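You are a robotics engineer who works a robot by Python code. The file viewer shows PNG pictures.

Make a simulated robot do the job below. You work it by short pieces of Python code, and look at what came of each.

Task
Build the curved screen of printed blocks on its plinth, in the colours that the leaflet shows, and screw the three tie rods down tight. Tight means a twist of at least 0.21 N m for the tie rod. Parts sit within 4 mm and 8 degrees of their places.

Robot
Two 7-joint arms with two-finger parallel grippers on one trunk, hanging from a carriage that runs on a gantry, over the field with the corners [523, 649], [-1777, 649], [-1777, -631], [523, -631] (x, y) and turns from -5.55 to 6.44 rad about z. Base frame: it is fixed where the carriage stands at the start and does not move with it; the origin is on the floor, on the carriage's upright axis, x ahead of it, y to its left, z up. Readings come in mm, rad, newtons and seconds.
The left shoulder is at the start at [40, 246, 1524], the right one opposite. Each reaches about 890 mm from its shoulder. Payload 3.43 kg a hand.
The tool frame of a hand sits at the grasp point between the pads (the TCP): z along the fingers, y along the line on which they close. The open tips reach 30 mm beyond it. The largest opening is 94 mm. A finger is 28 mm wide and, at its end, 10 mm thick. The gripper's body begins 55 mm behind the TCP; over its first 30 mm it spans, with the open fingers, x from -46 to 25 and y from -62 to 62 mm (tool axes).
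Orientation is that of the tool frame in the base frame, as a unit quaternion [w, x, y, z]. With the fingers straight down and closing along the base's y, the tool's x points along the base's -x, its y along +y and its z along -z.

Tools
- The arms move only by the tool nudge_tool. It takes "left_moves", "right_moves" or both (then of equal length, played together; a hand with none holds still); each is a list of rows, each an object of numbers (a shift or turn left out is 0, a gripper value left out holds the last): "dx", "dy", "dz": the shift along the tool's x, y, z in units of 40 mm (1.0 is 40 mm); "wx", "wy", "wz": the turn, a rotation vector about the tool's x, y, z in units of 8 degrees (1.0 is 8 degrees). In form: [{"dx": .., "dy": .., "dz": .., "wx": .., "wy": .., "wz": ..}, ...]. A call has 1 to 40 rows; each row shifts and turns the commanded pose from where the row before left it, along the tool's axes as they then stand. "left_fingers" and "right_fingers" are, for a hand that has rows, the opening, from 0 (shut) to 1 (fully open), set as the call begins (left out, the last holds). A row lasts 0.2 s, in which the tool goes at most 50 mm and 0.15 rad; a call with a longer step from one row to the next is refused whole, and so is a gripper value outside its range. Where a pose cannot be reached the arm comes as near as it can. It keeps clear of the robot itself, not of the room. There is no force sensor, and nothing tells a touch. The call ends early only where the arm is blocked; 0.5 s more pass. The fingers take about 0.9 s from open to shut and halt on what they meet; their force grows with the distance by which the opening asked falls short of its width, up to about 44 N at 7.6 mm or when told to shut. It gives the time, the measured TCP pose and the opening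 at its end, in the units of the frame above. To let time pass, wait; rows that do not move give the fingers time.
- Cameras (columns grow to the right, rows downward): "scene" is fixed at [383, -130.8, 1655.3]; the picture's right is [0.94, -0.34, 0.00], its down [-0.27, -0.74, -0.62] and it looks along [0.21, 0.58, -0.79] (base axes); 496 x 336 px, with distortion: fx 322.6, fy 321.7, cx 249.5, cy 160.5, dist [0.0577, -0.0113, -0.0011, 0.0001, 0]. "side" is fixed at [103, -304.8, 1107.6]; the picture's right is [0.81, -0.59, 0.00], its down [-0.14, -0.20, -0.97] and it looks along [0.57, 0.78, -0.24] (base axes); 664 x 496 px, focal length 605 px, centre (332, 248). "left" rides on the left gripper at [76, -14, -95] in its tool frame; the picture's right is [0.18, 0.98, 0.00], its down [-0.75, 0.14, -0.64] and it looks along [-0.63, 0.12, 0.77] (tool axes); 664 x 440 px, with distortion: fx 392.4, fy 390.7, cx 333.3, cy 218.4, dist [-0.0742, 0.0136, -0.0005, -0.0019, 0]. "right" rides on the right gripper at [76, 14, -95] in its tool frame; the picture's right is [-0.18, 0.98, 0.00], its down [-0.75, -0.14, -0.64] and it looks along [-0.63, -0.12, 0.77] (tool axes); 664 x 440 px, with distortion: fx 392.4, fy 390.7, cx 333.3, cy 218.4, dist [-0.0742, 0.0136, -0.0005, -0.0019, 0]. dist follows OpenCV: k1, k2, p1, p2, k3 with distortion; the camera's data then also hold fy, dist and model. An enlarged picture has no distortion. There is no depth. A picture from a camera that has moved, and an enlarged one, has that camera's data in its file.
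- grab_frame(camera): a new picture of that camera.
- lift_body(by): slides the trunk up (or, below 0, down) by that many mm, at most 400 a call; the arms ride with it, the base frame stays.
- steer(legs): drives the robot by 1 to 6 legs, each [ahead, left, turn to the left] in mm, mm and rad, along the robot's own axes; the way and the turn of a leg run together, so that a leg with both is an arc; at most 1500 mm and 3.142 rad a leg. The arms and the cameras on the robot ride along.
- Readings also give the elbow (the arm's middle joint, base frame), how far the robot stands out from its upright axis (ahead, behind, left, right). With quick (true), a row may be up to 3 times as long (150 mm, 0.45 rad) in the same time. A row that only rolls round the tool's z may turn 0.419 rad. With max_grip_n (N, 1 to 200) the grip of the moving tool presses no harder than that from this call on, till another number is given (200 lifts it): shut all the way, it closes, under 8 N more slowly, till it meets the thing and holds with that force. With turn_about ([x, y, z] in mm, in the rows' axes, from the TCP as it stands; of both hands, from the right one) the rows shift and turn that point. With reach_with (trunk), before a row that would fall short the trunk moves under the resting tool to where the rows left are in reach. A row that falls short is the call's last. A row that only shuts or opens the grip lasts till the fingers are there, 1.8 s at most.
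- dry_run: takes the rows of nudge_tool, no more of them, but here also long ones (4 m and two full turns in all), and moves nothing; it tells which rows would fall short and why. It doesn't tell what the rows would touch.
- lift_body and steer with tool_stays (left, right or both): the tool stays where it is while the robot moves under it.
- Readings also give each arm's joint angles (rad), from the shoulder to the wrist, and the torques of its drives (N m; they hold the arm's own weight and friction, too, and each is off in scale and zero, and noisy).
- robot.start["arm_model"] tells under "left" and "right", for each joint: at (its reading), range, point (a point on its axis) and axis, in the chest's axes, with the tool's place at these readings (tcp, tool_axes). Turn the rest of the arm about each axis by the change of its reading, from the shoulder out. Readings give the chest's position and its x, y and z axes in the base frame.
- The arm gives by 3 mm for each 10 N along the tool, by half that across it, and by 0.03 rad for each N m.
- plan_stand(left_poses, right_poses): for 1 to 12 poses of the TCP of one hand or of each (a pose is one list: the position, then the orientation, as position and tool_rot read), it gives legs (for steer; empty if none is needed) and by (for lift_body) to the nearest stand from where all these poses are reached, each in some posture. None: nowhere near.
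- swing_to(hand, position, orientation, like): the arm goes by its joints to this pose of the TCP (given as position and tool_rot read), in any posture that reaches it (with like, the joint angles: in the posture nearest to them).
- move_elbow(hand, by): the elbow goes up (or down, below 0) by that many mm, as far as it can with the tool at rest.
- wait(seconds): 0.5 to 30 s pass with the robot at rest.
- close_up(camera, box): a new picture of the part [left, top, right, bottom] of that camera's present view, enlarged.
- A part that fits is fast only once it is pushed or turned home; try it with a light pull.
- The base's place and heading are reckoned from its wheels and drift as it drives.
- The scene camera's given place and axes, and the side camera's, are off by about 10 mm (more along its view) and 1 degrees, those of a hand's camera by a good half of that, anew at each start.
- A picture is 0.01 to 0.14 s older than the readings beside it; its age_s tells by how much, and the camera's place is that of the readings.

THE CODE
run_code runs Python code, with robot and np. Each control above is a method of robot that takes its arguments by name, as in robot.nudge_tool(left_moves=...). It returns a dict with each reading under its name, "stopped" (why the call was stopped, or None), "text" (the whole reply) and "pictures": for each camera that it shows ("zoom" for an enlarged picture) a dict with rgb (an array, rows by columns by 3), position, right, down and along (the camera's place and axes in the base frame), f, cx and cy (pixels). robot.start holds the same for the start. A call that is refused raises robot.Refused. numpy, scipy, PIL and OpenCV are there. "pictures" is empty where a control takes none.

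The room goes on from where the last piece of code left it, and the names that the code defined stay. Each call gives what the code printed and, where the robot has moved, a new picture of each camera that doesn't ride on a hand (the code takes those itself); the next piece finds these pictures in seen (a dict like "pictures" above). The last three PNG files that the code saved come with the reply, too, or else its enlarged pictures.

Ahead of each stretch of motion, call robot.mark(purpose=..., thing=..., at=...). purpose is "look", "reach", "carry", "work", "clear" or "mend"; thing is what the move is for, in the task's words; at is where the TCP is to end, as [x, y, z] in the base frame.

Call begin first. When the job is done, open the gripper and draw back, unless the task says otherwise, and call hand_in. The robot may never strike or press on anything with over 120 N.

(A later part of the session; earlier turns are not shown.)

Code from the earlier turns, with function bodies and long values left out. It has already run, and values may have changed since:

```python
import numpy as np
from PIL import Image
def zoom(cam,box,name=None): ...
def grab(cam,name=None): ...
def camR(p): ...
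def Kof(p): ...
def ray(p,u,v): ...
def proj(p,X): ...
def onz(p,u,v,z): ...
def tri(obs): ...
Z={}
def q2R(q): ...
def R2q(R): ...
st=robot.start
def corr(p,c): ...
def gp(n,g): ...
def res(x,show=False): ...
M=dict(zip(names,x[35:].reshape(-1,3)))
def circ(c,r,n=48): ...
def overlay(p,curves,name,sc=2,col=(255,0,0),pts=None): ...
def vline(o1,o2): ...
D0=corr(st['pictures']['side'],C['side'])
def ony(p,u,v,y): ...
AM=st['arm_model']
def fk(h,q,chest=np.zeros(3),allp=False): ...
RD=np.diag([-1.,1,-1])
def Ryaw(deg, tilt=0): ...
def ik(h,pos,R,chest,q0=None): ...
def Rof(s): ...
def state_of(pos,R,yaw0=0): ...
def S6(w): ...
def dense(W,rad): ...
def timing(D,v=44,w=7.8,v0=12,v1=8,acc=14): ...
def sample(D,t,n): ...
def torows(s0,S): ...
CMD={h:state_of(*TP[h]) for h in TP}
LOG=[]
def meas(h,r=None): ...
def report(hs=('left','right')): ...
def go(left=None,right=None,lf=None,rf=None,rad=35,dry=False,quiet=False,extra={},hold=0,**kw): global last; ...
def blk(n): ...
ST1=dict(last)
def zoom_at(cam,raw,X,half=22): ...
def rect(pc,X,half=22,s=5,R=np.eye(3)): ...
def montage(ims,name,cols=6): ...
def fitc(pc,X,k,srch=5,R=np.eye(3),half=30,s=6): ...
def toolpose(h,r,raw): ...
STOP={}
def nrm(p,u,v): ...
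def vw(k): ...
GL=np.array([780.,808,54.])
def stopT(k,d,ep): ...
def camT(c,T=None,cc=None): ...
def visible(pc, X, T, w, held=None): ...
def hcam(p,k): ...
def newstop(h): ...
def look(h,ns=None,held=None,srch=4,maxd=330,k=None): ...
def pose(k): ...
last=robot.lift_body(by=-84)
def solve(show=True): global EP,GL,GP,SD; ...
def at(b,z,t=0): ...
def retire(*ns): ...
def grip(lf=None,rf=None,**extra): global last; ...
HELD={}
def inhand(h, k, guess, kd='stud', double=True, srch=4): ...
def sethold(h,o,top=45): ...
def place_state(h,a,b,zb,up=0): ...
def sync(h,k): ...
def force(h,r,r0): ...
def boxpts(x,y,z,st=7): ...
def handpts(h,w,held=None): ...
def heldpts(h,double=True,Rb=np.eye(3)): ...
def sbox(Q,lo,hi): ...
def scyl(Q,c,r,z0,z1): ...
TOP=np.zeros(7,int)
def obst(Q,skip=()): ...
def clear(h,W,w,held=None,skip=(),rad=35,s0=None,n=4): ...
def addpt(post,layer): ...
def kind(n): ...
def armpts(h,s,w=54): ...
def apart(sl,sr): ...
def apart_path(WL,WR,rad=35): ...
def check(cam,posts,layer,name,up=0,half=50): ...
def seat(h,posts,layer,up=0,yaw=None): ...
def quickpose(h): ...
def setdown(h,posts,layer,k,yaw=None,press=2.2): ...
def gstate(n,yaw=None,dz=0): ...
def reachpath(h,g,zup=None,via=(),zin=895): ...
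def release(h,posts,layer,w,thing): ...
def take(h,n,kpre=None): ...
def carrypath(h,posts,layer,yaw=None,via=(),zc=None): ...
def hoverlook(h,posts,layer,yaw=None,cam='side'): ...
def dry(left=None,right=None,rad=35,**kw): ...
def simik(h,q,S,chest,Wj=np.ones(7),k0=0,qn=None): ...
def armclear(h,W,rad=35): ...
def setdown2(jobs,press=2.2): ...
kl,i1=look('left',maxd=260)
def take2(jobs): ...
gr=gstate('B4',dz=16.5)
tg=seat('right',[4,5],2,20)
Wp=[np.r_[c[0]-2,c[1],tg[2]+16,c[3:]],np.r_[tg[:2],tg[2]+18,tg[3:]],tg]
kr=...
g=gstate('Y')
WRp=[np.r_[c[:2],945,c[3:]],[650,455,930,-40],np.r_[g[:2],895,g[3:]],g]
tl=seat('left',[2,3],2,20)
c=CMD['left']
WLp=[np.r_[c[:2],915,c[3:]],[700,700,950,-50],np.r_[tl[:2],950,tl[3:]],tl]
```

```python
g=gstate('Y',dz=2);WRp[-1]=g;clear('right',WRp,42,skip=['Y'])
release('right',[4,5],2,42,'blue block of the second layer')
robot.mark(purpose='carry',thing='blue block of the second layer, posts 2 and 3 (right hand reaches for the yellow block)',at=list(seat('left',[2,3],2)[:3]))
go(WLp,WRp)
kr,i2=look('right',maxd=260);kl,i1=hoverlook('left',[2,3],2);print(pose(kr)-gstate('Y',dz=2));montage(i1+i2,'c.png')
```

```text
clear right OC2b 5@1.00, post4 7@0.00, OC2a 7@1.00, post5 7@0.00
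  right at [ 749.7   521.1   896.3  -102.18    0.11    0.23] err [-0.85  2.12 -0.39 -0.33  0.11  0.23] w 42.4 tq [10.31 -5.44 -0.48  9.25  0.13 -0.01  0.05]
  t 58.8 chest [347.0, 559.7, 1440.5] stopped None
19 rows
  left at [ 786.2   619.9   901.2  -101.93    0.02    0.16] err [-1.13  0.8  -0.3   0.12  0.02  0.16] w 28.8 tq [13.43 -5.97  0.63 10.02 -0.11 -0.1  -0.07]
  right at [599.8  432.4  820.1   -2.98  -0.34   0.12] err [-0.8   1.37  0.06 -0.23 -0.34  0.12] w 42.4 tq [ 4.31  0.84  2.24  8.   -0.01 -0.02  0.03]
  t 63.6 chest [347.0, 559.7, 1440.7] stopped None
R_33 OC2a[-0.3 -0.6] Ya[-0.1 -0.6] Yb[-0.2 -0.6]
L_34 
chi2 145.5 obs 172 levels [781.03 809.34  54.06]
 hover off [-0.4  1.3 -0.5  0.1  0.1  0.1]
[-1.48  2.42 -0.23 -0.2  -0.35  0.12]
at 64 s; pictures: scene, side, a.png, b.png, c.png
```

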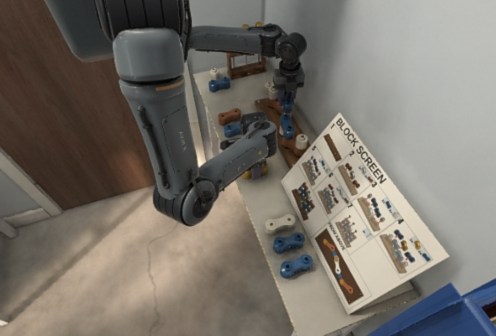

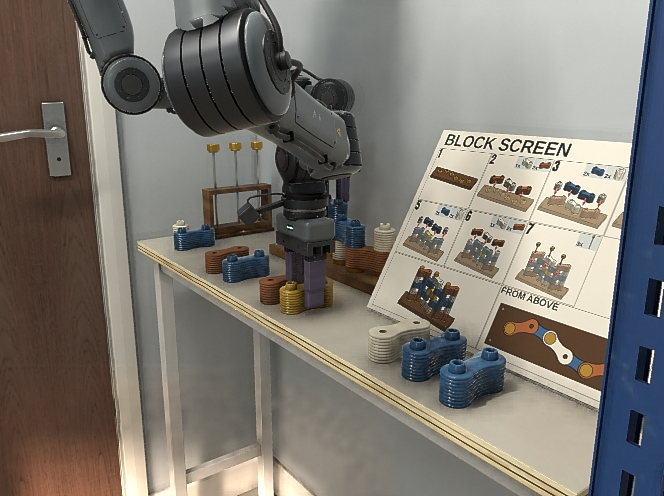

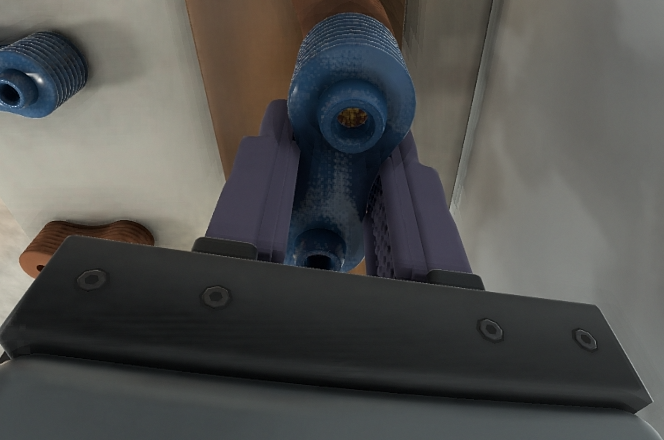

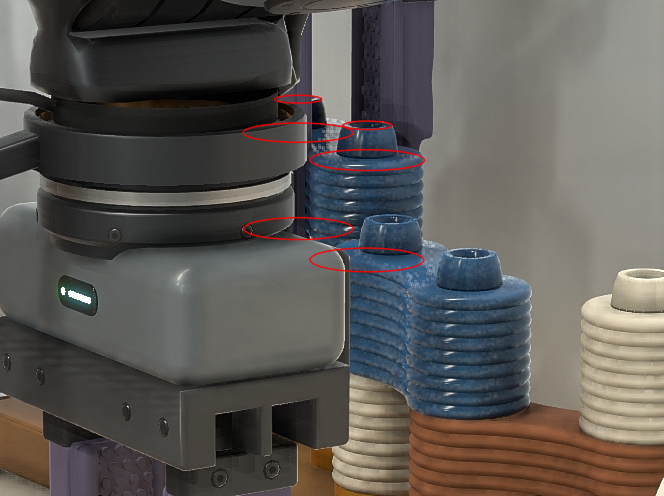

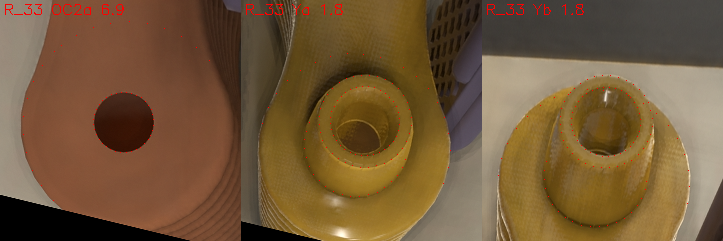

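```python
ok=setdown2({'left':([2,3],2,kl,None)})
take2({'right':('Y',kr)});check('scene',[2,3],2,'a.png')
TOP[2]=TOP[3]=2
g=gstate('B1');c=CMD['left'];WLp=[np.r_[c[:2],945,c[3:]],[690,760,940,-45],np.r_[g[:2],895,g[3:]],g]
tr=seat('right',[3,4],3,20);c=CMD['right'];WRp=[np.r_[c[:2],925,c[3:]],[680,480,962,-45],np.r_[tr[:2],tr[2]+24,tr[3:]],tr]
def plan(WL,WR,wl,wr,hl=None,hr=None,sl=(),sr=(),rad=35):
    m=1e9
    if WL is not None:m=min(m,clear('left',WL,wl,hl,sl,rad),armclear('left',WL,rad)-10)
    if WR is not None:m=min(m,clear('right',WR,wr,hr,sr,rad),armclear('right',WR,rad)-10)
    d=apart_path(WL,WR,rad);o=dry(WL,WR,rad);print(' plan ok' if o and m>3 and d>25 else ' plan NOT ok');return o and m>3 and d>25
plan(WLp,WRp,46,29,None,heldpts('right'),['B1'])
```

```text
seated left off [ 0.6  0.3 -0.7 -0.2  0.3  0.1] F [-1.3 -0.   7.3] w 28.8
  right at [600.3  434.5  821.2   -2.98  -0.23   0.01] err [-0.3   3.47  1.16 -0.23 -0.23  0.01] w 25.3 tq [4.4  1.31 1.28 6.87 0.27 0.13 0.03]
  t 65.7 chest [347.1, 559.9, 1440.7] stopped None
 in hand right [26.35  0.2  -5.94] [-27.5   -0.    -5.94]
 held right {'c': array([-0.66,  0.1 , 39.06]), 'ang': np.float64(0.21210742350468217)}
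 clear left table 7@1.00, post2 8@0.00, post3 8@0.00, S1 12@1.00
 arm left wall 31, K1 38, rack 89 end q [-0.39 -0.11  0.29  1.77 -0.06 -1.36 -0.24]
 clear right table 5@0.00, OC2b 11@0.00, OC2a 12@0.00, post3 14@1.00
 arm right wall 50, leaflet 131, post5 146 end q [ 0.16 -0.15 -0.45  1.49 -0.47 -1.71  2.99]
 hands apart [121. 122. 107.  82. 109. 153. 209. 211.]
 plan ok
at 66 s; pictures: scene, side, b.png, c.png, a.png
```

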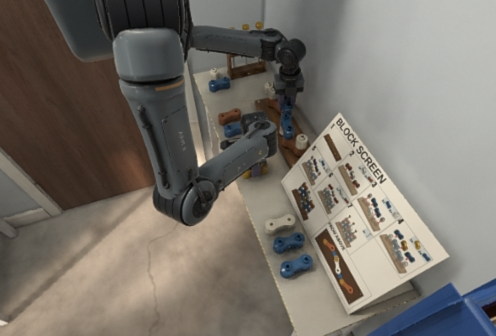

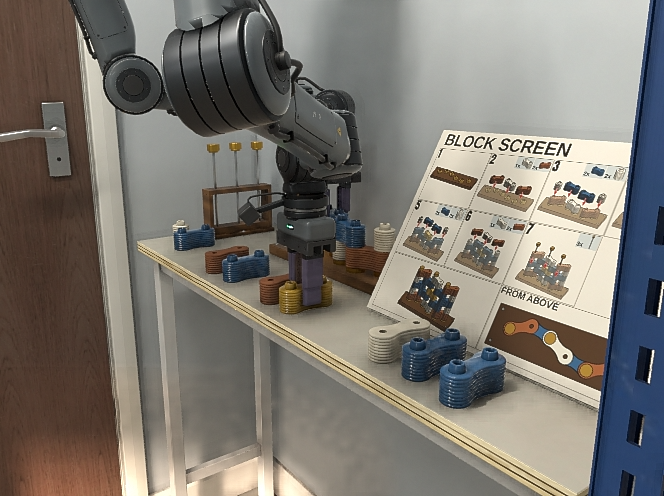

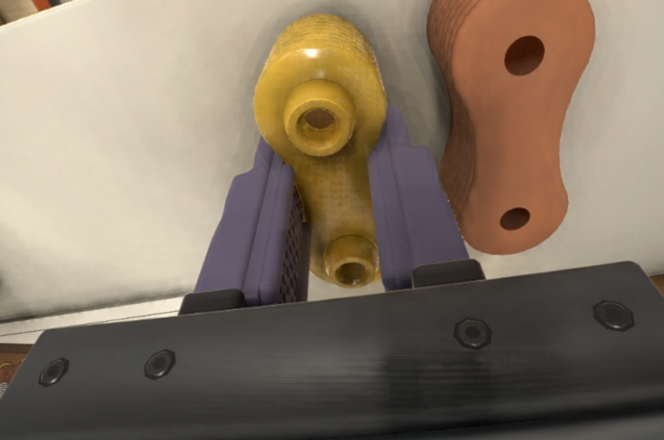

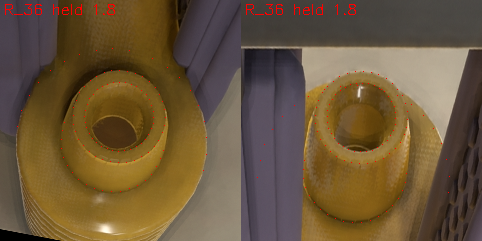

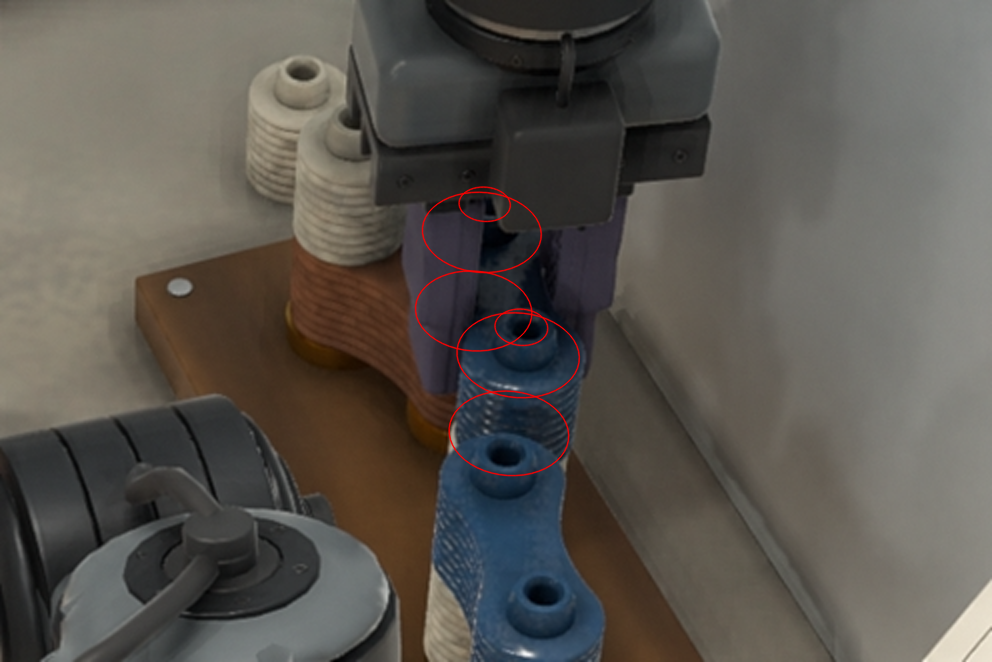

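```python
release('left',[2,3],2,46,'blue block of the second layer')
robot.mark(purpose='carry',thing='yellow block of the third layer (left hand reaches for a blue block)',at=list(seat('right',[3,4],3)[:3]))
go(WLp,WRp);print(last['right_joint angles'])
kl,i2=look('left',maxd=260);kr,i1=hoverlook('right',[3,4],3);print(pose(kl)-gstate('B1'))
o,i3=inhand('right',kr,(HELD['right']['c']-[0,0,45],RD));montage(i1+i2+i3,'c.png')
```

```text
left at [ 787.3   617.2   878.4  -101.93    0.16   -0.02] err [-0.05 -1.87 -0.89  0.12  0.16 -0.02] w 45.8 tq [12.76 -5.1   0.66  9.34 -0.02 -0.01  0.01]
  t 66.5 chest [347.0, 559.7, 1440.6] stopped None
20 rows
  left at [617.   882.5  817.1    1.26  -0.34  -0.  ] err [ 1.   -0.48 -0.93  0.24 -0.34 -0.  ] w 45.8 tq [ 2.31  0.33  0.68  8.85 -0.01 -0.07 -0.01]
  right at [ 767.9   567.4   940.   -118.15    0.16   -0.04] err [-1.09 -1.87 -0.4   0.01  0.16 -0.04] w 25.2 tq [12.02 -7.95 -0.1   9.9   0.01 -0.13 -0.01]
  t 71.0 chest [346.9, 559.8, 1440.2] stopped None
[0.154, -0.119, -0.532, 1.511, -0.18, -1.707, 2.784]
L_37 B1a[-0.1  0. ] S1[-0.2  0.5]
R_38 
chi2 146.9 obs 174 levels [781.14 809.44  54.06]
 hover off [-1.1 -1.7 -0.9  0.1  0.1 -0. ]
[ 0.74 -0.46 -0.66  0.09 -0.3  -0.09]
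 in hand right [26.34  0.2  -6.05] [-27.36   0.1   -6.05]
at 71 s; pictures: scene, side, a.png, b.png, c.png
```

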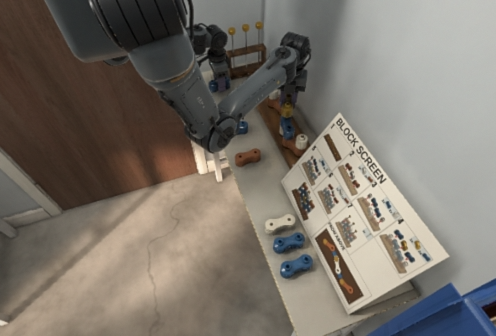

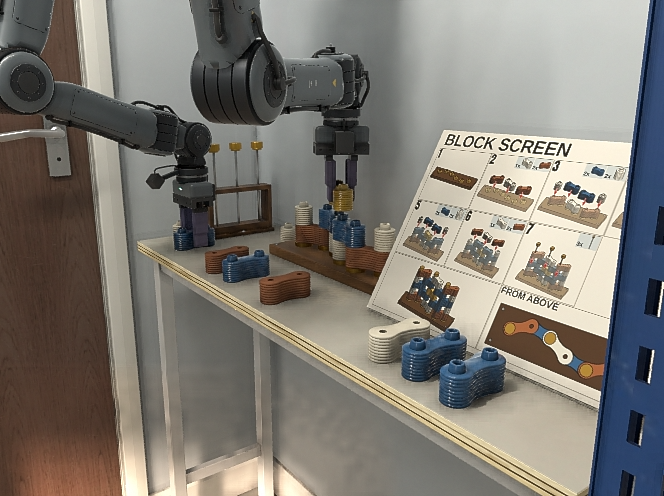

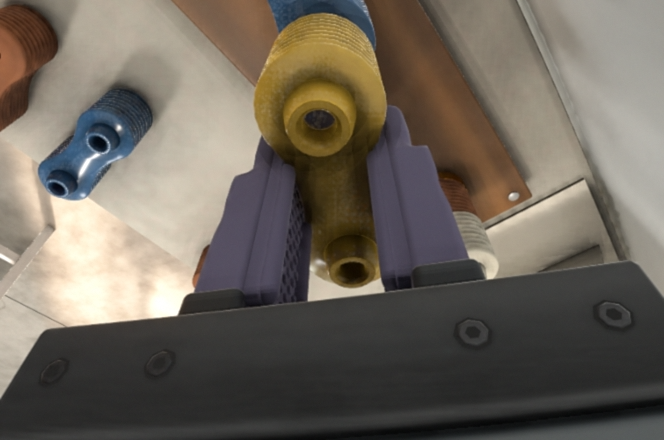

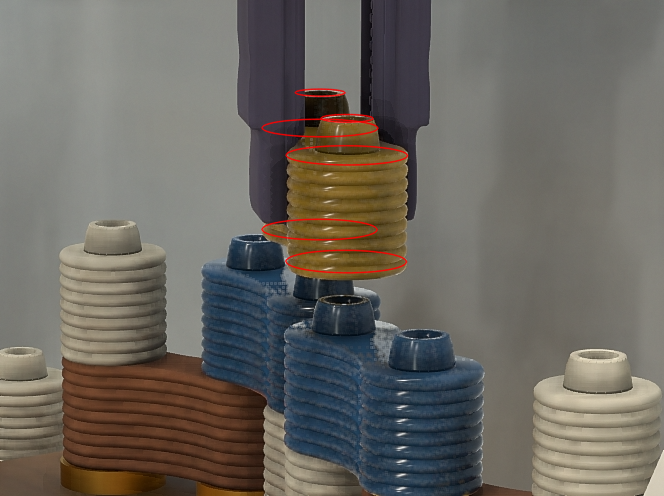

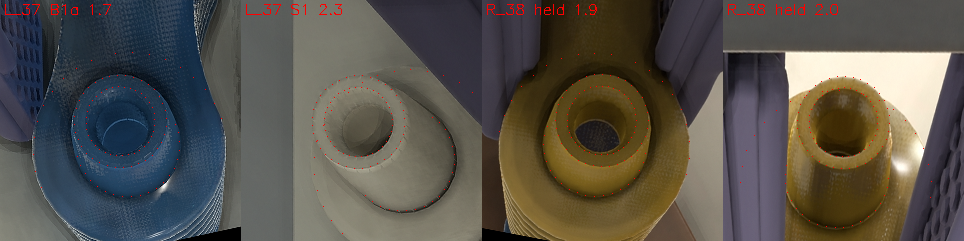

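```python
ok=setdown2({'right':([3,4],3,kr,None)})
take2({'left':('B1',kl)});check('side',[3,4],3,'b.png')
TOP[3]=TOP[4]=3
g=gstate('B5');c=CMD['right'];WRp=[np.r_[c[:2],982,c[3:]],[650,440,975,-60],[610,250,925,-15],np.r_[g[:2],895,g[3:]],g]
tl=seat('left',[1,2],3,20);c=CMD['left'];WLp=[np.r_[c[:2],910,c[3:]],[660,780,962,-25],np.r_[tl[:2],tl[2]+26,tl[3:]],tl]
plan(WLp,WRp,29,44,heldpts('left'),None,(),['B5'])
```

```text
seated right off [ 1.2  0.7  0.3 -0.2  0.1 -0. ] F [-2.8 -2.1  5.6] w 25.2
  left at [617.4  882.1  817.1    1.26  -0.23  -0.  ] err [ 1.4  -0.88 -0.93  0.24 -0.23 -0.  ] w 28.9 tq [ 1.48  1.22  0.54  9.07 -0.08  0.05 -0.03]
  t 72.8 chest [347.1, 559.8, 1440.2] stopped None
 in hand left [28.4   0.05 -8.63] [-26.05  -0.2   -8.63]
 held left {'c': array([ 1.3 , -0.08, 36.37]), 'ang': np.float64(0.26425317433597595)}
 clear left table 5@0.00, post1 14@1.00, post2 14@1.00, K1 16@0.00
 arm left wall 36, K1 39, K2 90 end q [ 0.07 -0.08 -0.21  1.63 -0.4  -1.73 -0.54]
 clear right WCb 5@1.00, table 7@1.00, post3 7@0.00, WCa 8@1.00
 arm right wall 49, leaflet 121, B5b 134 end q [-0.33 -0.01  0.57  1.68 -0.74 -1.33  0.25]
 hands apart [210. 192. 166. 195. 276. 348. 330. 332.]
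 plan ok
at 73 s; pictures: scene, side, a.png, c.png, b.png
```

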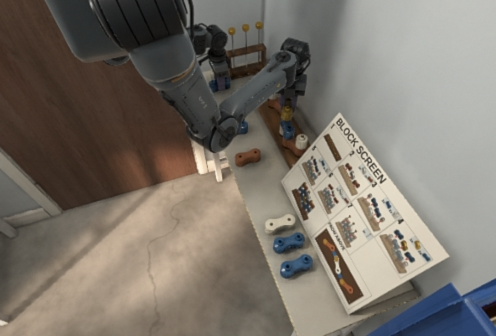

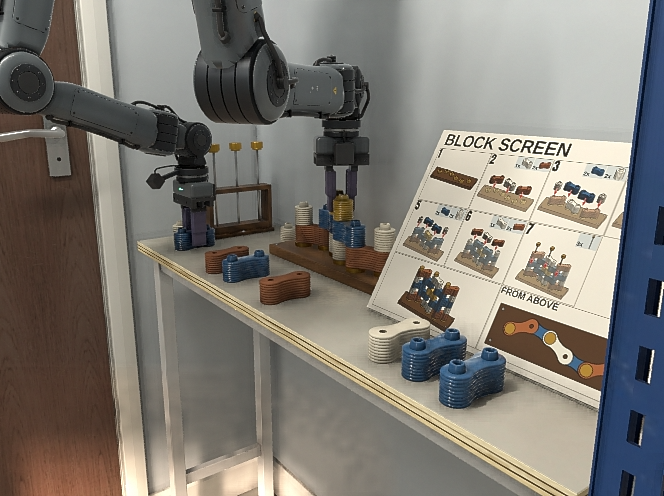

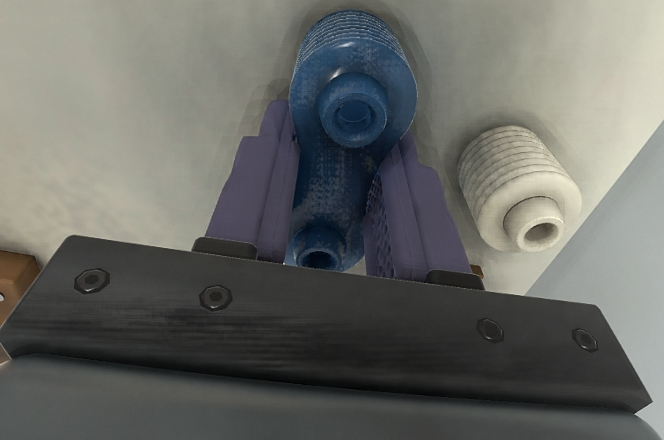

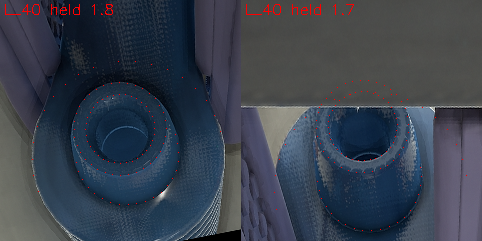

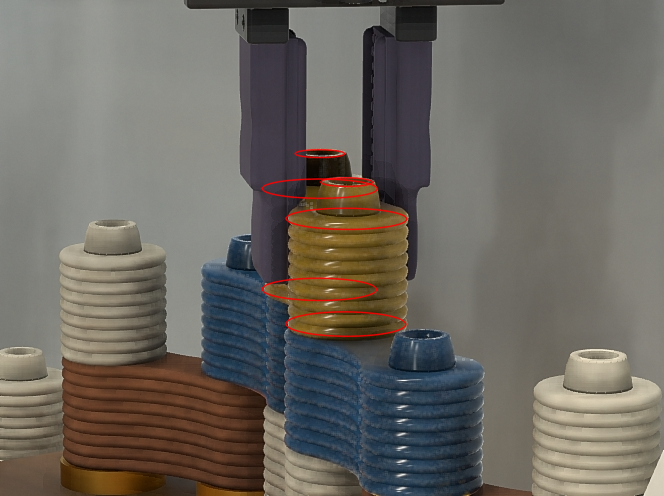

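```python
release('right',[3,4],3,44,'yellow block of the third layer')
s,_=quickpose('right');CMD['right'][:2]=(CMD['right'][:2]+s[:2])/2;WRp[0][:2]=CMD['right'][:2]
robot.mark(purpose='carry',thing='blue block of the third layer, posts 1 and 2 (right hand reaches for a blue block)',at=list(seat('left',[1,2],3)[:3]))
go(WLp,WRp)
kr,i2=look('right',maxd=260);kl,i1=hoverlook('left',[1,2],3);print(pose(kr)-gstate('B5'))
o,i3=inhand('left',kl,(HELD['left']['c']-[0,0,45],RD));montage(i1+i2+i3,'c.png')
```

```text
right at [ 769.7   571.2   919.9  -118.41    0.16   -0.04] err [ 0.72  1.9   1.71 -0.25  0.16 -0.04] w 44.0 tq [11.22 -7.54  0.07  9.36  0.09 -0.09  0.02]
  t 73.6 chest [347.1, 559.8, 1440.1] stopped None
21 rows
  left at [615.   879.4  818.2    1.83  -0.34  -0.01] err [-167.6   210.51 -119.61   67.73   -0.34   -0.01] w 28.9 tq [ 4.94  9.35  4.89  8.02 -0.05  0.08 -0.06]
  right at [ 769.4   570.7   920.1  -118.51    0.16   -0.04] err [ 166.66  408.14  101.96 -114.56    0.16   -0.04] w 44.0 tq [12.01 -7.94 -0.07  9.06  0.09 -0.07  0.03]
  t 76.4 chest [349.3, 559.7, 1440.0] stopped stopped in row 1 (left hand): the arm was blocked; the commanded pose is now the measured one
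R_42 S3_3[1.  0.6] S4_3[0.8 0.5]
L_43 S1[0.  0.4]
chi2 147.3 obs 177 levels [781.15 809.45  54.07]
 hover off [-167.1  210.7 -119.7   67.7   -0.3   -0. ]
[ 166.86  407.32  101.78 -114.45    0.14   -0.07]
 in hand left [28.2   0.02 -8.64] [-26.1   -0.23  -8.64]
at 76 s; pictures: scene, side, a.png, b.png, c.png
```

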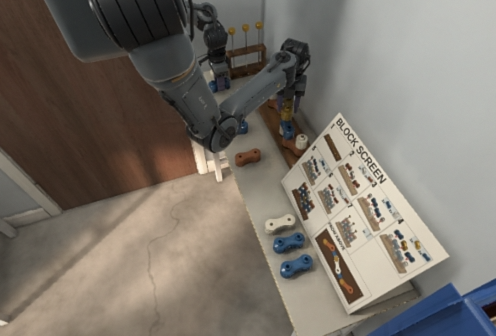

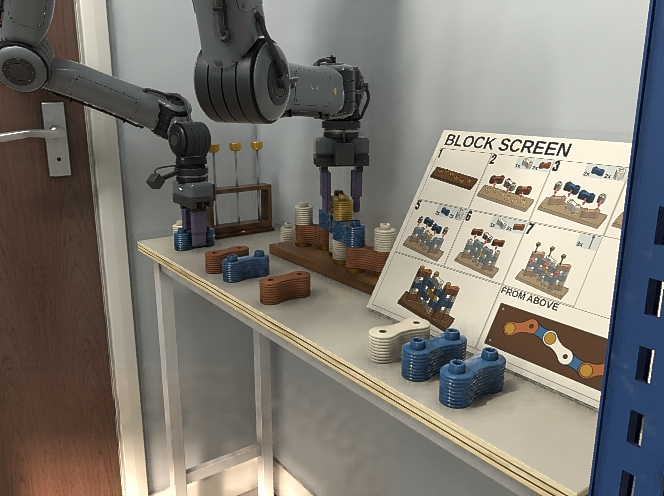

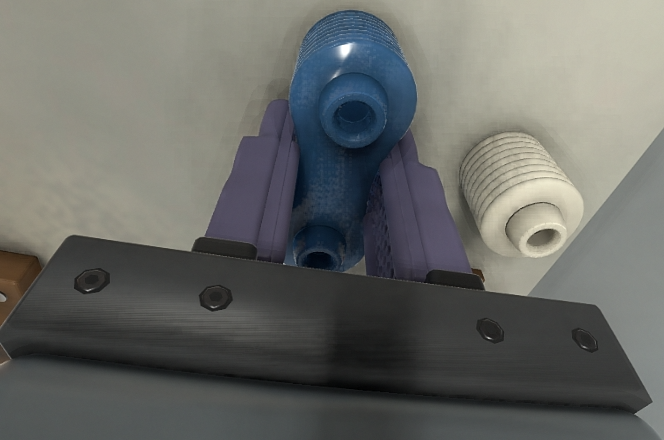

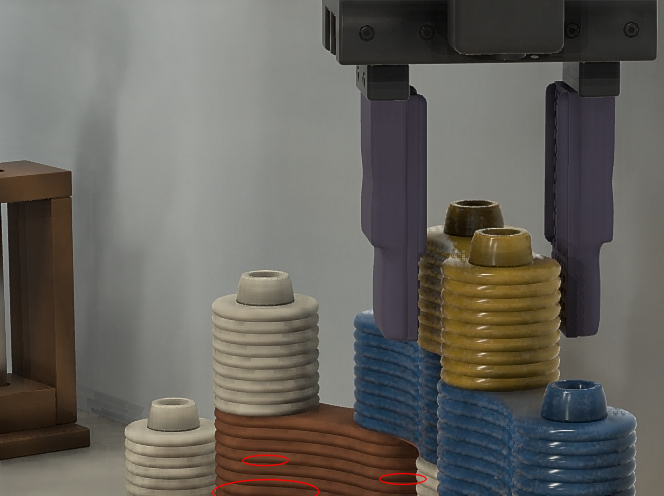

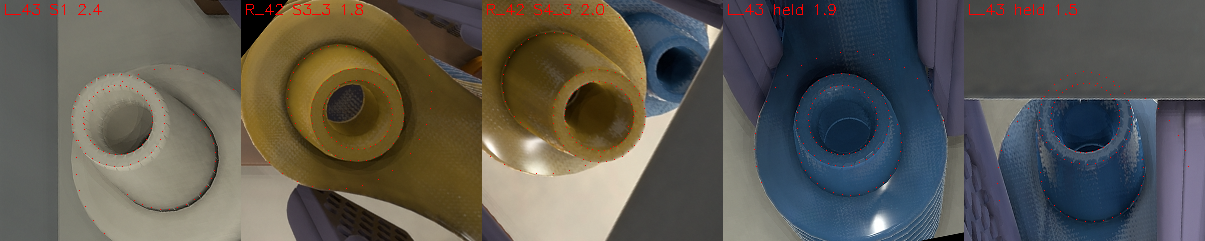

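```python
print(last['text'])
r=LOG[-2][1];print(r['left_joint angles'],r['left_elbow'])
for h,k in(('left',kl),('right',kr)):sync(h,k)
zoom('side',[0,0,260,195],'a.png');zoom('scene',[150,0,280,90],'b.png');
print(proj(D0,last['left_elbow']))
```

```text
clock: 76.4
left_position: [615.0, 879.4, 818.2]
left_tool_rot: [-0.003, -0.016, 1.0, 0.0]
left_width: 28.9
left_joint angles: [-0.257, 0.609, -0.225, 1.672, -1.042, -0.976, 1.403]
left_joint torques: [4.94, 9.35, 4.89, 8.02, -0.05, 0.08, -0.06]
left_elbow: [344.8, 994.8, 1159.2]
right_position: [769.4, 570.7, 920.1]
right_tool_rot: [0.001, 0.859, 0.511, -0.001]
right_width: 44.0
right_joint angles: [0.166, -0.115, -0.545, 1.443, -0.162, -1.646, 2.787]
right_joint torques: [12.01, -7.94, -0.07, 9.06, 0.09, -0.07, 0.03]
right_elbow: [470.5, 369.1, 1112.8]
left joints allow a turn about the tool's z of: [5.061, -3.665]
right joints allow a turn about the tool's z of: [1.047, -1.92]
trunk travel left (down, up): [-593.0, 188.0]
robot x, y, heading: [348.0, 560.0, 0.003]
stands out: [496.0, 94.0, 510.0, 311.0]
chest position: [349.3, 559.7, 1440.0]
chest axes: [[1.0, 0.0023, -0.0002], [-0.0023, 1.0, -0.0011], [0.0002, 0.0011, 1.0]]
stopped in row 1 (left hand): the arm was blocked; the commanded pose is now the measured one
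[-0.391, -0.106, 0.288, 1.759, -0.056, -1.358, -0.232] [288.4, 778.0, 1116.4]
[[22.92 60.63]]
at 76 s; pictures: a.png, b.png
```

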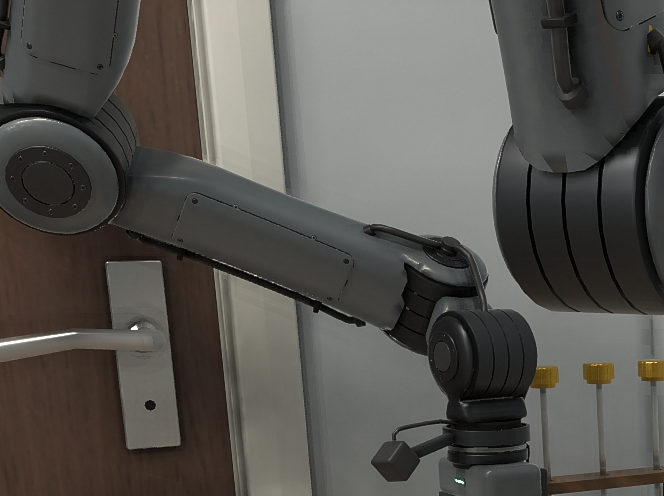

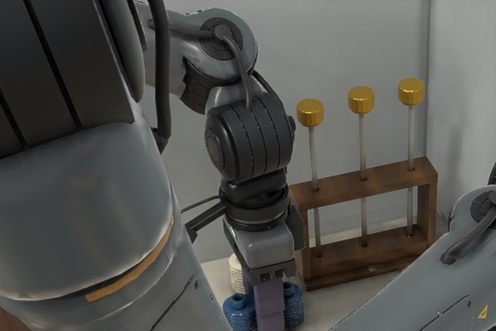

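```python
ch=np.array(last['chest position'])
def trace(h,q0,s0,W,rad=35,n=12):
    D=dense([s0]+list(W),rad);S=np.vstack([s0,sample(D,timing(D),n*3)]);Q=simik(h,q0,S,ch)
    with np.printoptions(precision=2):
        for s,q in list(zip(S[1:],Q))[2::3]:print(s[:4].round(),q,(fk(h,q,ch,True)[2][3]).round())
print('left, old posture');trace('left',r['left_joint angles'],CMD['left'],WLp)
print('left, present posture');trace('left',last['left_joint angles'],CMD['left'],WLp)
print('right');trace('right',last['right_joint angles'],CMD['right'],WRp)
t0=0
for cm,x in LOG:
    with np.printoptions(precision=2):print(round(x['clock']-t0,1),np.array(x['left_joint angles']),np.array(x['left_elbow']).round(),np.array(x['right_joint angles']),np.array(x['right_elbow']).round()) if x['clock']-t0>2 else None
    t0=x['clock']
```

```text
left, old posture
[616. 880. 840.   2.] [-0.4  -0.12  0.29  1.83 -0.06 -1.42 -0.23] [ 284.  775. 1118.]
[616. 881. 878.   1.] [-0.42 -0.13  0.3   1.95 -0.07 -1.52 -0.24] [ 279.  770. 1120.]
[625. 863. 919.  -4.] [-0.43 -0.12  0.24  2.07 -0.09 -1.63 -0.24] [ 277.  774. 1120.]
[639. 830. 937. -12.] [-0.41 -0.07  0.14  2.1  -0.13 -1.69 -0.24] [ 283.  785. 1117.]
[654. 797. 953. -21.] [-0.37 -0.05  0.04  2.11 -0.18 -1.74 -0.24] [ 296.  791. 1113.]
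[674. 769. 961. -29.] [-0.3  -0.04 -0.03  2.08 -0.22 -1.78 -0.28] [ 319.  792. 1107.]
[698. 745. 963. -38.] [-0.22 -0.04 -0.08  2.01 -0.26 -1.8  -0.33] [ 347.  789. 1103.]
[724. 722. 963. -46.] [-0.13 -0.06 -0.12  1.92 -0.31 -1.81 -0.4 ] [ 376.  783. 1101.]
[749. 699. 963. -55.] [-0.05 -0.08 -0.15  1.83 -0.35 -1.81 -0.47] [ 405.  775. 1102.]
[769. 681. 963. -62.] [ 0.02 -0.09 -0.18  1.75 -0.38 -1.81 -0.52] [ 428.  769. 1104.]
[782. 669. 952. -66.] [ 0.07 -0.09 -0.19  1.67 -0.4  -1.77 -0.55] [ 443.  768. 1106.]
[783. 669. 938. -66.] [ 0.07 -0.08 -0.21  1.63 -0.4  -1.73 -0.54] [ 444.  773. 1106.]
left, present posture
[616. 880. 840.   2.] [-0.26  0.61 -0.18  1.73 -1.16 -1.    1.5 ] [ 346.  995. 1161.]
[616. 881. 878.   1.] [-0.25  0.61 -0.11  1.83 -1.41 -1.01  1.7 ] [ 350.  998. 1162.]
[625. 863. 919.  -4.] [-0.14  0.62 -0.16  1.93 -1.69 -0.99  1.94] [ 381.  999. 1160.]
[639. 830. 937. -12.] [-0.    0.59 -0.29  1.94 -1.85 -0.98  2.03] [ 418.  988. 1154.]
[654. 797. 953. -21.] [ 0.13  0.55 -0.42  1.94 -1.97 -0.96  2.09] [ 456.  972. 1151.]
[674. 769. 961. -29.] [ 0.24  0.49 -0.51  1.89 -2.04 -0.96  2.06] [ 489.  951. 1149.]
[698. 745. 963. -38.] [ 0.33  0.41 -0.55  1.79 -2.05 -0.98  1.93] [ 517.  927. 1149.]
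[724. 722. 963. -46.] [ 0.4   0.34 -0.58  1.67 -2.05 -1.01  1.77] [ 541.  903. 1151.]
[749. 699. 963. -55.] [ 0.47  0.27 -0.59  1.55 -2.03 -1.05  1.6 ] [ 562.  879. 1156.]
[769. 681. 963. -62.] [ 0.52  0.21 -0.59  1.44 -2.   -1.08  1.43] [ 578.  859. 1162.]
[782. 669. 952. -66.] [ 0.53  0.17 -0.58  1.34 -1.92 -1.13  1.25] [ 583.  846. 1163.]
[783. 669. 938. -66.] [ 0.5   0.17 -0.56  1.32 -1.84 -1.17  1.15] [ 575.  845. 1158.]
right
[ 769.  569.  959. -118.] [ 0.16 -0.13 -0.53  1.55 -0.17 -1.76  2.77] [ 469.  373. 1115.]
[ 744.  543.  981. -106.] [ 0.06 -0.11 -0.47  1.72 -0.27 -1.84  2.59] [ 439.  366. 1107.]
[718. 514. 979. -93.] [-0.04 -0.09 -0.4   1.84 -0.38 -1.86  2.38] [ 404.  357. 1103.]
[691. 484. 977. -80.] [-0.15 -0.09 -0.32  1.95 -0.47 -1.86  2.15] [ 368.  353. 1103.]
[665. 455. 975. -67.] [-0.26 -0.09 -0.23  2.04 -0.56 -1.85  1.91] [ 333.  353. 1107.]
[645. 414. 968. -54.] [-0.35 -0.12 -0.09  2.11 -0.63 -1.82  1.61] [ 304.  357. 1114.]
[633. 359. 954. -41.] [-0.4  -0.18  0.11  2.13 -0.71 -1.76  1.24] [ 288.  370. 1120.]
[621. 304. 939. -28.] [-0.4  -0.25  0.33  2.12 -0.78 -1.7   0.85] [ 289.  388. 1124.]
[610. 244. 922. -15.] [-0.33 -0.31  0.58  2.07 -0.85 -1.66  0.45] [ 309.  400. 1121.]
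[604. 177. 896.  -6.] [-0.22 -0.26  0.8   1.93 -0.9  -1.59  0.17] [ 337.  381. 1111.]
[603. 163. 845.  -4.] [-0.3  -0.08  0.65  1.75 -0.83 -1.41  0.25] [ 312.  323. 1109.]
[603. 163. 818.  -4.] [-0.34  0.    0.55  1.67 -0.75 -1.31  0.27] [ 303.  297. 1111.]
2.4 [-0.38 -0.01  0.04  2.01 -0.04 -1.64 -0.11] [ -55.  243. 1196.] [-0.55  0.03 -0.04  2.12  0.1  -1.58  0.11] [-109. -256. 1219.]
7.6 [-0.32  0.    0.03  1.69 -0.03 -1.37 -0.09] [ 312.  807. 1110.] [-0.48 -0.02 -0.    1.8   0.08 -1.32  0.08] [ 262.  319. 1126.]
5.1 [ 0.23 -0.05 -0.5   1.26 -0.66 -1.46 -0.9 ] [ 489.  773. 1118.] [-0.48 -0.02 -0.    1.8   0.09 -1.32  0.08] [ 262.  319. 1126.]
5.3 [ 0.07  0.02 -0.46  1.48  0.3  -1.21  0.17] [ 438.  802. 1105.] [-0.48 -0.02 -0.    1.8   0.09 -1.32  0.08] [ 263.  320. 1125.]
4.0 [-0.54 -0.18  0.26  2.08 -0.42 -1.18 -0.12] [ 243.  753. 1138.] [ 0.04 -0.05 -0.47  1.47  0.59 -1.52  1.04] [ 431.  343. 1105.]
4.2 [-0.54 -0.18  0.26  2.08 -0.42 -1.18 -0.12] [ 243.  753. 1138.] [-0.15  0.11 -0.83  1.58  0.2  -1.39  0.55] [ 359.  299. 1101.]
5.8 [-0.54 -0.18  0.26  2.08 -0.41 -1.18 -0.12] [ 242.  753. 1137.] [ 0.56 -0.26 -0.79  0.75 -0.75 -1.24  2.68] [ 576.  421. 1177.]
3.7 [-0.54 -0.18  0.26  2.08 -0.42 -1.18 -0.12] [ 241.  753. 1135.] [ 0.34  0.06 -0.94  1.18 -0.95 -1.19  1.82] [ 522.  324. 1130.]
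3.7 [-0.17 -0.07 -0.06  1.77 -0.41 -1.29 -0.17] [ 361.  783. 1103.] [ 0.08 -0.07 -0.12  1.53 -0.92 -1.64  1.9 ] [ 449.  342. 1106.]
3.6 [-0.45  0.13 -0.22  1.8  -0.05 -1.32  0.36] [ 268.  844. 1123.] [-0.1   0.05 -0.4   1.68 -0.59 -1.56  2.6 ] [ 382.  308. 1099.]
2.8 [-0.45  0.13 -0.21  1.8  -0.05 -1.32  0.36] [ 264.  842. 1122.] [ 0.04 -0.07 -0.4   1.6  -0.44 -1.67  2.62] [ 433.  348. 1102.]
5.6 [ 0.16 -0.07 -0.32  1.42 -0.58 -1.61 -0.88] [ 470.  772. 1114.] [-0.14  0.37 -0.6   1.7  -0.86 -1.28  1.55] [ 371.  208. 1118.]
6.5 [-0.39 -0.11  0.29  1.76 -0.06 -1.36 -0.23] [ 288.  778. 1116.] [ 0.15 -0.12 -0.53  1.51 -0.18 -1.71  2.78] [ 466.  373. 1113.]
4.6 [-0.26  0.61 -0.23  1.67 -1.04 -0.98  1.4 ] [ 345.  995. 1159.] [ 0.17 -0.12 -0.55  1.44 -0.16 -1.65  2.79] [ 470.  369. 1113.]
at 76 s; pictures: none, as the robot has not moved
```

```python
D=dense([CMD['left']]+WLp,35);rows=torows(CMD['left'],sample(D,timing(D),14))
d=robot.dry_run(left_moves=rows);print({k:v for k,v in d.items() if k!='pictures'})
def camgap(h,q):
    p,R,pts,ax=fk(h,q,np.zeros(3),True);s=-14 if h=='left' else 14
    Q=p+boxpts((62,106),(s-21,s+21),(-127,-95),11)@R.T
    # joint 5 housing: a drum round its axis; forearm: a capsule
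    v=Q-pts[4];a=v@ax[4];rr=np.linalg.norm(v-np.outer(a,ax[4]),axis=1);d1=np.linalg.norm(np.maximum(np.c_[rr-42,np.abs(a)-42],0),axis=1)+np.minimum(np.maximum(rr-42,np.abs(a)-42),0)
    u=pts[3]-pts[4];t=np.clip(v@u/(u@u),0.1,1);d2=np.linalg.norm(v-np.outer(t,u),axis=1)-40
    return min(d1.min(),d2.min())
print('start',camgap('left',st['left_joint angles']),camgap('right',st['right_joint angles']),camgap('left',ST1['left_joint angles']))
for h,q0,W in(('left',r['left_joint angles'],WLp),):
    D=dense([CMD[h]]+W,35);S=np.vstack([CMD[h],sample(D,timing(D),24)]);print([round(camgap(h,q)) for q in simik(h,q0,S,ch)])
# earlier left paths that needed no swing
i=[j for j,(cm,x) in enumerate(LOG) if abs(x['clock']-58.8)<.1][0];x=LOG[i][1];s0=state_of(np.array(x['left_position']),q2R(x['left_tool_rot']))
W=[np.r_[s0[:2],915,s0[3:]],[700,700,950,-50],[787,619,950,-102],[787,619,901,-102]];D=dense([s0]+W,35);S=np.vstack([s0,sample(D,timing(D),24)]);print([round(camgap('left',q)) for q in simik('left',x['left_joint angles'],S,ch)])
```

```text
{'stopped': None, 'text': 'every row is in reach', 'every row is in reach': ''}
start -3.0126030923969793 4.047944185961275 13.79867507801709
[31, 29, 27, 24, 20, 14, 11, 8, 4, 1, -1, -2, -3, -4, -5, -5, -5, -5, -5, -4, -3, 0, 3, 5]
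Traceback (most recent call last):
  File "code58", line 15, in <module>
    i=[j for j,(cm,x) in enumerate(LOG) if abs(x['clock']-58.8)<.1][0];x=LOG[i][1];s0=state_of(np.array(x['left_position']),q2R(x['left_tool_rot']))
      ~~~~~~~~~~~~~~~~~~~~~~~~~~~~~~~~~~~~~~~~~~~~~~~~~~~~~~~~~~~~~^^^
IndexError: list index out of range
at 76 s; pictures: scene, side
```

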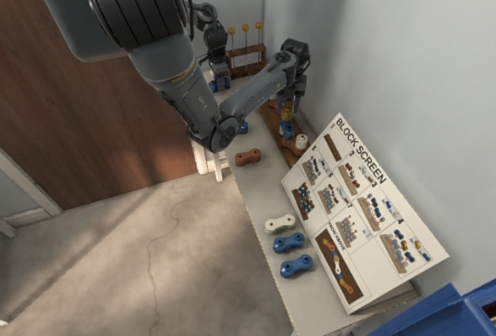

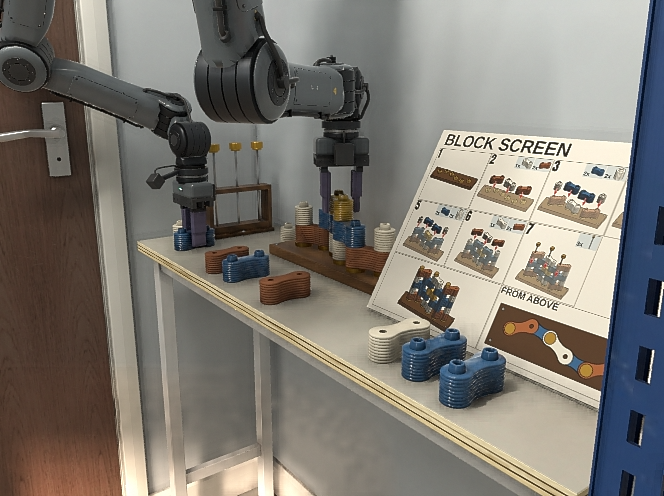

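```python
x=[x for cm,x in LOG if x['clock']<59][-1];s0=state_of(np.array(x['left_position']),q2R(x['left_tool_rot']))
W=[np.r_[s0[:2],915,s0[3:]],[700,700,950,-50],[787,619,950,-102],[787,619,901,-102]];D=dense([s0]+W,35);S=np.vstack([s0,sample(D,timing(D),24)]);Q=simik('left',x['left_joint angles'],S,ch)
print([round(camgap('left',q)) for q in Q],Q[:,1].min(),Q[:,5].min())
ch2=ch+[0,0,90];s0=CMD['left']+[0,0,90,0,0,0]
for q0 in(r['left_joint angles'],):
    W=[[660,780,962,-25],WLp[2],WLp[3]];D=dense([s0]+W,35);S=np.vstack([s0,sample(D,timing(D),24)]);Q=simik('left',q0,S,ch2);print([round(camgap('left',q)) for q in Q],Q[-1])
# the elbow's circle at the present tool pose
def selfmotion(h,q,n=40,step=.05):
    q=np.array(q);out=[];prev=None
    for i in range(n):
        p,R,pts,ax=fk(h,q,ch,True);J=np.vstack([np.cross(ax,(p-pts)/1000).T,ax.T]);v=np.linalg.svd(J)[2][-1]
        v*=np.sign(v[1]*step) if prev is None else np.sign(v@prev);prev=v;q=q+v*abs(step);out.append((q.copy(),pts[3]))
    return out
for q,e in selfmotion('left',last['left_joint angles'],44,-.05)[::4]:print(q.round(2),e.round())
```

```text
[32, 29, 25, 21, 16, 13, 10, 8, 6, 3, 1, -1, 0, -1, -1, -1, -1, 0, 2, 4, 6, 12, 16, 19] -0.14129119165886347 -1.7816879031832284
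[32, 31, 30, 30, 29, 27, 26, 25, 24, 23, 23, 22, 22, 22, 22, 22, 22, 22, 22, 23, 23, 25, 26, 27] [ 0.11  0.   -0.31  1.36 -0.32 -1.46 -0.53]
[-0.27  0.59 -0.2   1.67 -1.05 -0.99  1.38] [ 347.  994. 1160.]
[-0.31  0.49 -0.08  1.67 -1.05 -1.06  1.26] [ 332.  970. 1148.]
[-0.33  0.4   0.02  1.67 -1.04 -1.12  1.14] [ 320.  945. 1137.]
[-0.35  0.31  0.11  1.68 -1.   -1.18  1.  ] [ 309.  918. 1129.]
[-0.37  0.23  0.18  1.69 -0.94 -1.24  0.86] [ 302.  893. 1123.]
[-0.38  0.15  0.23  1.7  -0.86 -1.28  0.7 ] [ 296.  870. 1119.]
[-0.39  0.09  0.27  1.71 -0.75 -1.31  0.55] [ 291.  850. 1117.]
[-0.4   0.04  0.29  1.73 -0.64 -1.33  0.4 ] [ 288.  833. 1117.]
[-0.4   0.    0.3   1.74 -0.51 -1.35  0.26] [ 285.  818. 1116.]
[-0.4  -0.04  0.3   1.75 -0.38 -1.36  0.11] [ 284.  806. 1117.]
[-0.4  -0.07  0.3   1.76 -0.24 -1.36 -0.03] [ 283.  794. 1117.]
at 76 s; pictures: none, as the robot has not moved
```

```python
robot.mark(purpose='mend',thing='left elbow back from the door',at=list(CMD['left'][:3]))
last=robot.move_elbow(hand='left',by=-44);print(last['text'])
```

```text
clock: 77.8
left_position: [616.1, 880.3, 816.2]
left_tool_rot: [-0.003, -0.015, 1.0, 0.001]
left_width: 28.9
left_joint angles: [-0.365, 0.216, 0.175, 1.689, -0.906, -1.237, 0.813]
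left_joint torques: [3.01, 4.45, 3.07, 8.73, -0.2, 0.12, -0.01]
left_elbow: [296.9, 884.8, 1121.1]
right_position: [771.2, 571.0, 918.6]
right_tool_rot: [0.001, 0.859, 0.511, -0.001]
right_width: 44.0
right_joint angles: [0.166, -0.115, -0.545, 1.442, -0.162, -1.646, 2.787]
right_joint torques: [11.61, -7.53, -0.36, 9.26, 0.08, -0.07, 0.06]
right_elbow: [469.4, 368.0, 1115.1]
trunk travel left (down, up): [-593.0, 188.0]
robot x, y, heading: [347.9, 560.1, 0.003]
stands out: [496.0, 113.0, 433.0, 310.0]
chest position: [348.7, 559.2, 1441.3]
chest axes: [[1.0, 0.0024, 0.0], [-0.0024, 1.0, 0.0001], [0.0, -0.0001, 1.0]]
at 78 s; pictures: scene, side
```

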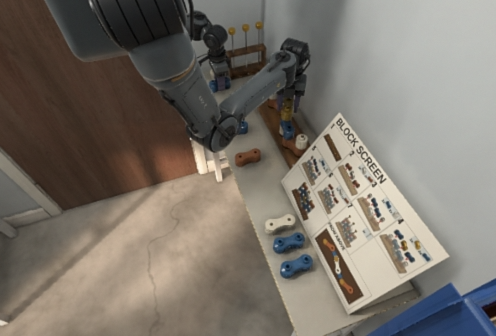

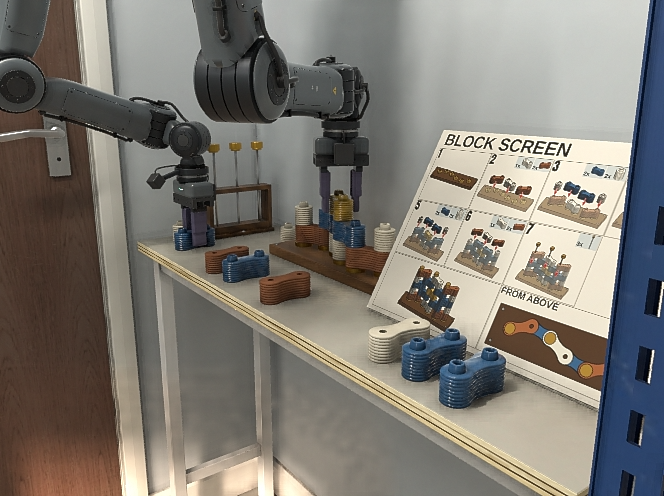

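```python
def armclear(h,W,rad=35,s0=None,chest=None,q0=None):
    s0=CMD[h] if s0 is None else s0
    D=dense([s0]+list(W),rad);S=np.vstack([s0,sample(D,timing(D),30)]);ch=np.array(last['chest position']) if chest is None else chest
    Q=simik(h,last[h+'_joint angles'] if q0 is None else q0,S,ch);best={};rg=np.array(AM[h]['range'])
    for q in Q[::3].tolist()+[Q[-1]]:
        pts=fk(h,q,ch,True)[2];A=np.vstack([np.linspace(pts[3],pts[4],8),np.linspace(pts[4],pts[5],3)])
        for k,d in obst(A).items():best[k]=min(best.get(k,1e9),d.min()-52)
    b=sorted(best.items(),key=lambda z:z[1]);mg=np.minimum(Q-rg[:,0],rg[:,1]-Q).min(0);cg=min(camgap(h,q) for q in Q)
    with np.printoptions(precision=2):print(' arm',h,', '.join('%s %.0f'%z for z in b[:3]),'| margins',mg,'camgap %.0f'%cg,'end q',Q[-1])
    armclear.q=Q[-1]
    if cg<5 or mg.min()<.12 or mg[1]<.2:print('  posture risk');return 0
    return b[0][1]
for h in CMD:CMD[h]=quickpose(h)[0]
up=np.array([0,0,90,0,0,0]);ch2=np.array(last['chest position'])+[0,0,90]
tl=seat('left',[1,2],3,20);WLp=[[660,780,955,-25],np.r_[tl[:2],tl[2]+26,tl[3:]],tl]
g=gstate('B5');WRp=[[650,440,985,-60],[610,250,925,-15],np.r_[g[:2],895,g[3:]],g]
armclear('left',WLp,s0=CMD['left']+up,chest=ch2);armclear('right',WRp,s0=CMD['right']+up,chest=ch2)
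clear('left',[CMD['left']+up],29,heldpts('left'));clear('right',[CMD['right']+up],44)
```

```text
arm left wall 35, far 70, K1 89 | margins [0.79 0.46 2.13 0.76 0.23 0.5  2.19] camgap 24 end q [ 0.29  0.13 -0.44  1.23 -1.07 -1.31  0.3 ]
 arm right wall 51, leaflet 120, B5b 132 | margins [0.78 0.29 2.03 0.64 0.36 0.35 0.24] camgap 63 end q [-0.27  0.5  -0.09  1.29 -0.69 -0.81  0.85]
 clear left table 4@0.00, K1 16@0.00, S1 23@0.00, rack 27@0.00
 clear right post3 6@0.00, post4 9@0.00, wall 16@0.00, post2 47@0.00
at 78 s; pictures: none, as the robot has not moved
```

```python
robot.mark(purpose='carry',thing='blue block of the third layer, posts 1 and 2 (right hand reaches for a blue block)',at=list(seat('left',[1,2],3)[:3]))
last=robot.lift_body(by=90)
for h in CMD:CMD[h]=quickpose(h)[0]
report()
ok=plan(WLp,WRp,29,44,heldpts('left'),None,(),['B5'])
```

```text
left at [615.3  881.2  909.     1.72  -0.34  -0.01] err [-1.21  0.09  0.38  0.03 -0.1   0.04] w 28.9 tq [ 2.61  3.76  3.3   9.07 -0.2  -0.1   0.01]
  right at [ 769.7   571.5  1010.3  -118.41    0.16   -0.04] err [-0.34  1.01  0.06 -0.07  0.01 -0.01] w 44.0 tq [11.34 -8.13  0.01  9.34  0.1  -0.15 -0.02]
  t 79.5 chest [348.9, 559.7, 1529.1] stopped None
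 clear left post1 14@1.00, post2 14@1.00, post3 18@0.91, wall 19@0.91
 arm left wall 34, far 68, K1 88 | margins [0.79 0.46 2.12 0.77 0.23 0.5  2.19] camgap 24 end q [ 0.3   0.13 -0.44  1.22 -1.07 -1.3   0.3 ]
 clear right WCb 5@1.00, table 7@1.00, WCa 8@1.00, B6b 9@1.00
 arm right wall 52, leaflet 119, B5b 129 | margins [0.78 0.3  2.02 0.64 0.37 0.35 0.24] camgap 63 end q [-0.27  0.5  -0.09  1.29 -0.69 -0.81  0.85]
 hands apart [182. 152. 143. 202. 280. 352. 336. 342.]
 plan ok
at 79 s; pictures: scene, side
```

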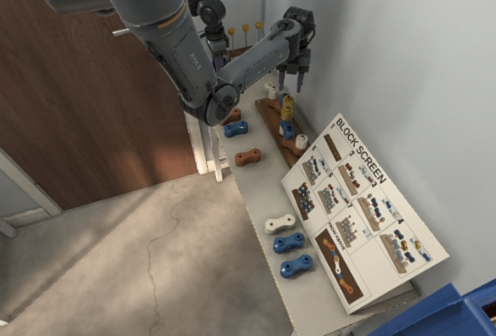

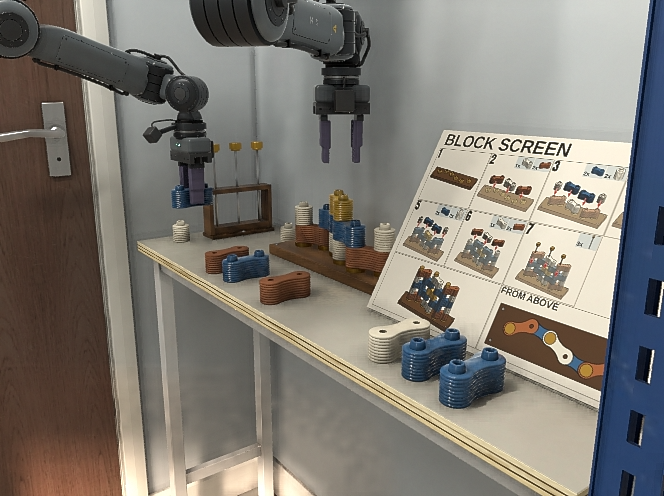

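```python
go(WLp,WRp);print(last['left_joint angles'],last['left_elbow'],last['right_joint angles'])
if not last['stopped']:
    kr,i2=look('right',maxd=260);kl,i1=hoverlook('left',[1,2],3);print(pose(kr)-gstate('B5'))
    o,i3=inhand('left',kl,(HELD['left']['c']-[0,0,45],RD));montage(i1+i2+i3,'c.png')
```

```text
20 rows
  left at [782.2  666.7  936.9  -65.76  -0.19   0.12] err [-0.4  -2.21 -0.91  0.14 -0.19  0.12] w 28.9 tq [15.23 -1.69  2.75  8.98 -0.05  0.09 -0.1 ]
  right at [603.2  163.6  816.5   -4.24  -0.12  -0.11] err [ 0.46  1.05 -1.65 -0.3  -0.12 -0.11] w 44.0 tq [ 3.14  8.14  3.97  6.35  0.01 -0.11  0.03]
  t 84.6 chest [348.9, 559.8, 1529.4] stopped None
[0.286, 0.119, -0.435, 1.223, -1.054, -1.312, 0.283] [510.9, 832.6, 1212.4] [-0.281, 0.473, -0.049, 1.293, -0.688, -0.834, 0.815]
R_48 B5a[0.4 0.4] B5b[0.6 0.3] B6a[0.1 0.5] WCa[0.3 0.7]
L_49 
chi2 149.5 obs 181 levels [781.24 809.55  54.05]
 hover off [ 0.1 -1.  -0.6  0.1 -0.1  0.1]
[-0.3   0.6  -1.05 -0.21 -0.13 -0.15]
 in hand left [28.3   0.02 -8.74] [-26.15  -0.08  -8.74]
at 85 s; pictures: scene, side, a.png, b.png, c.png
```

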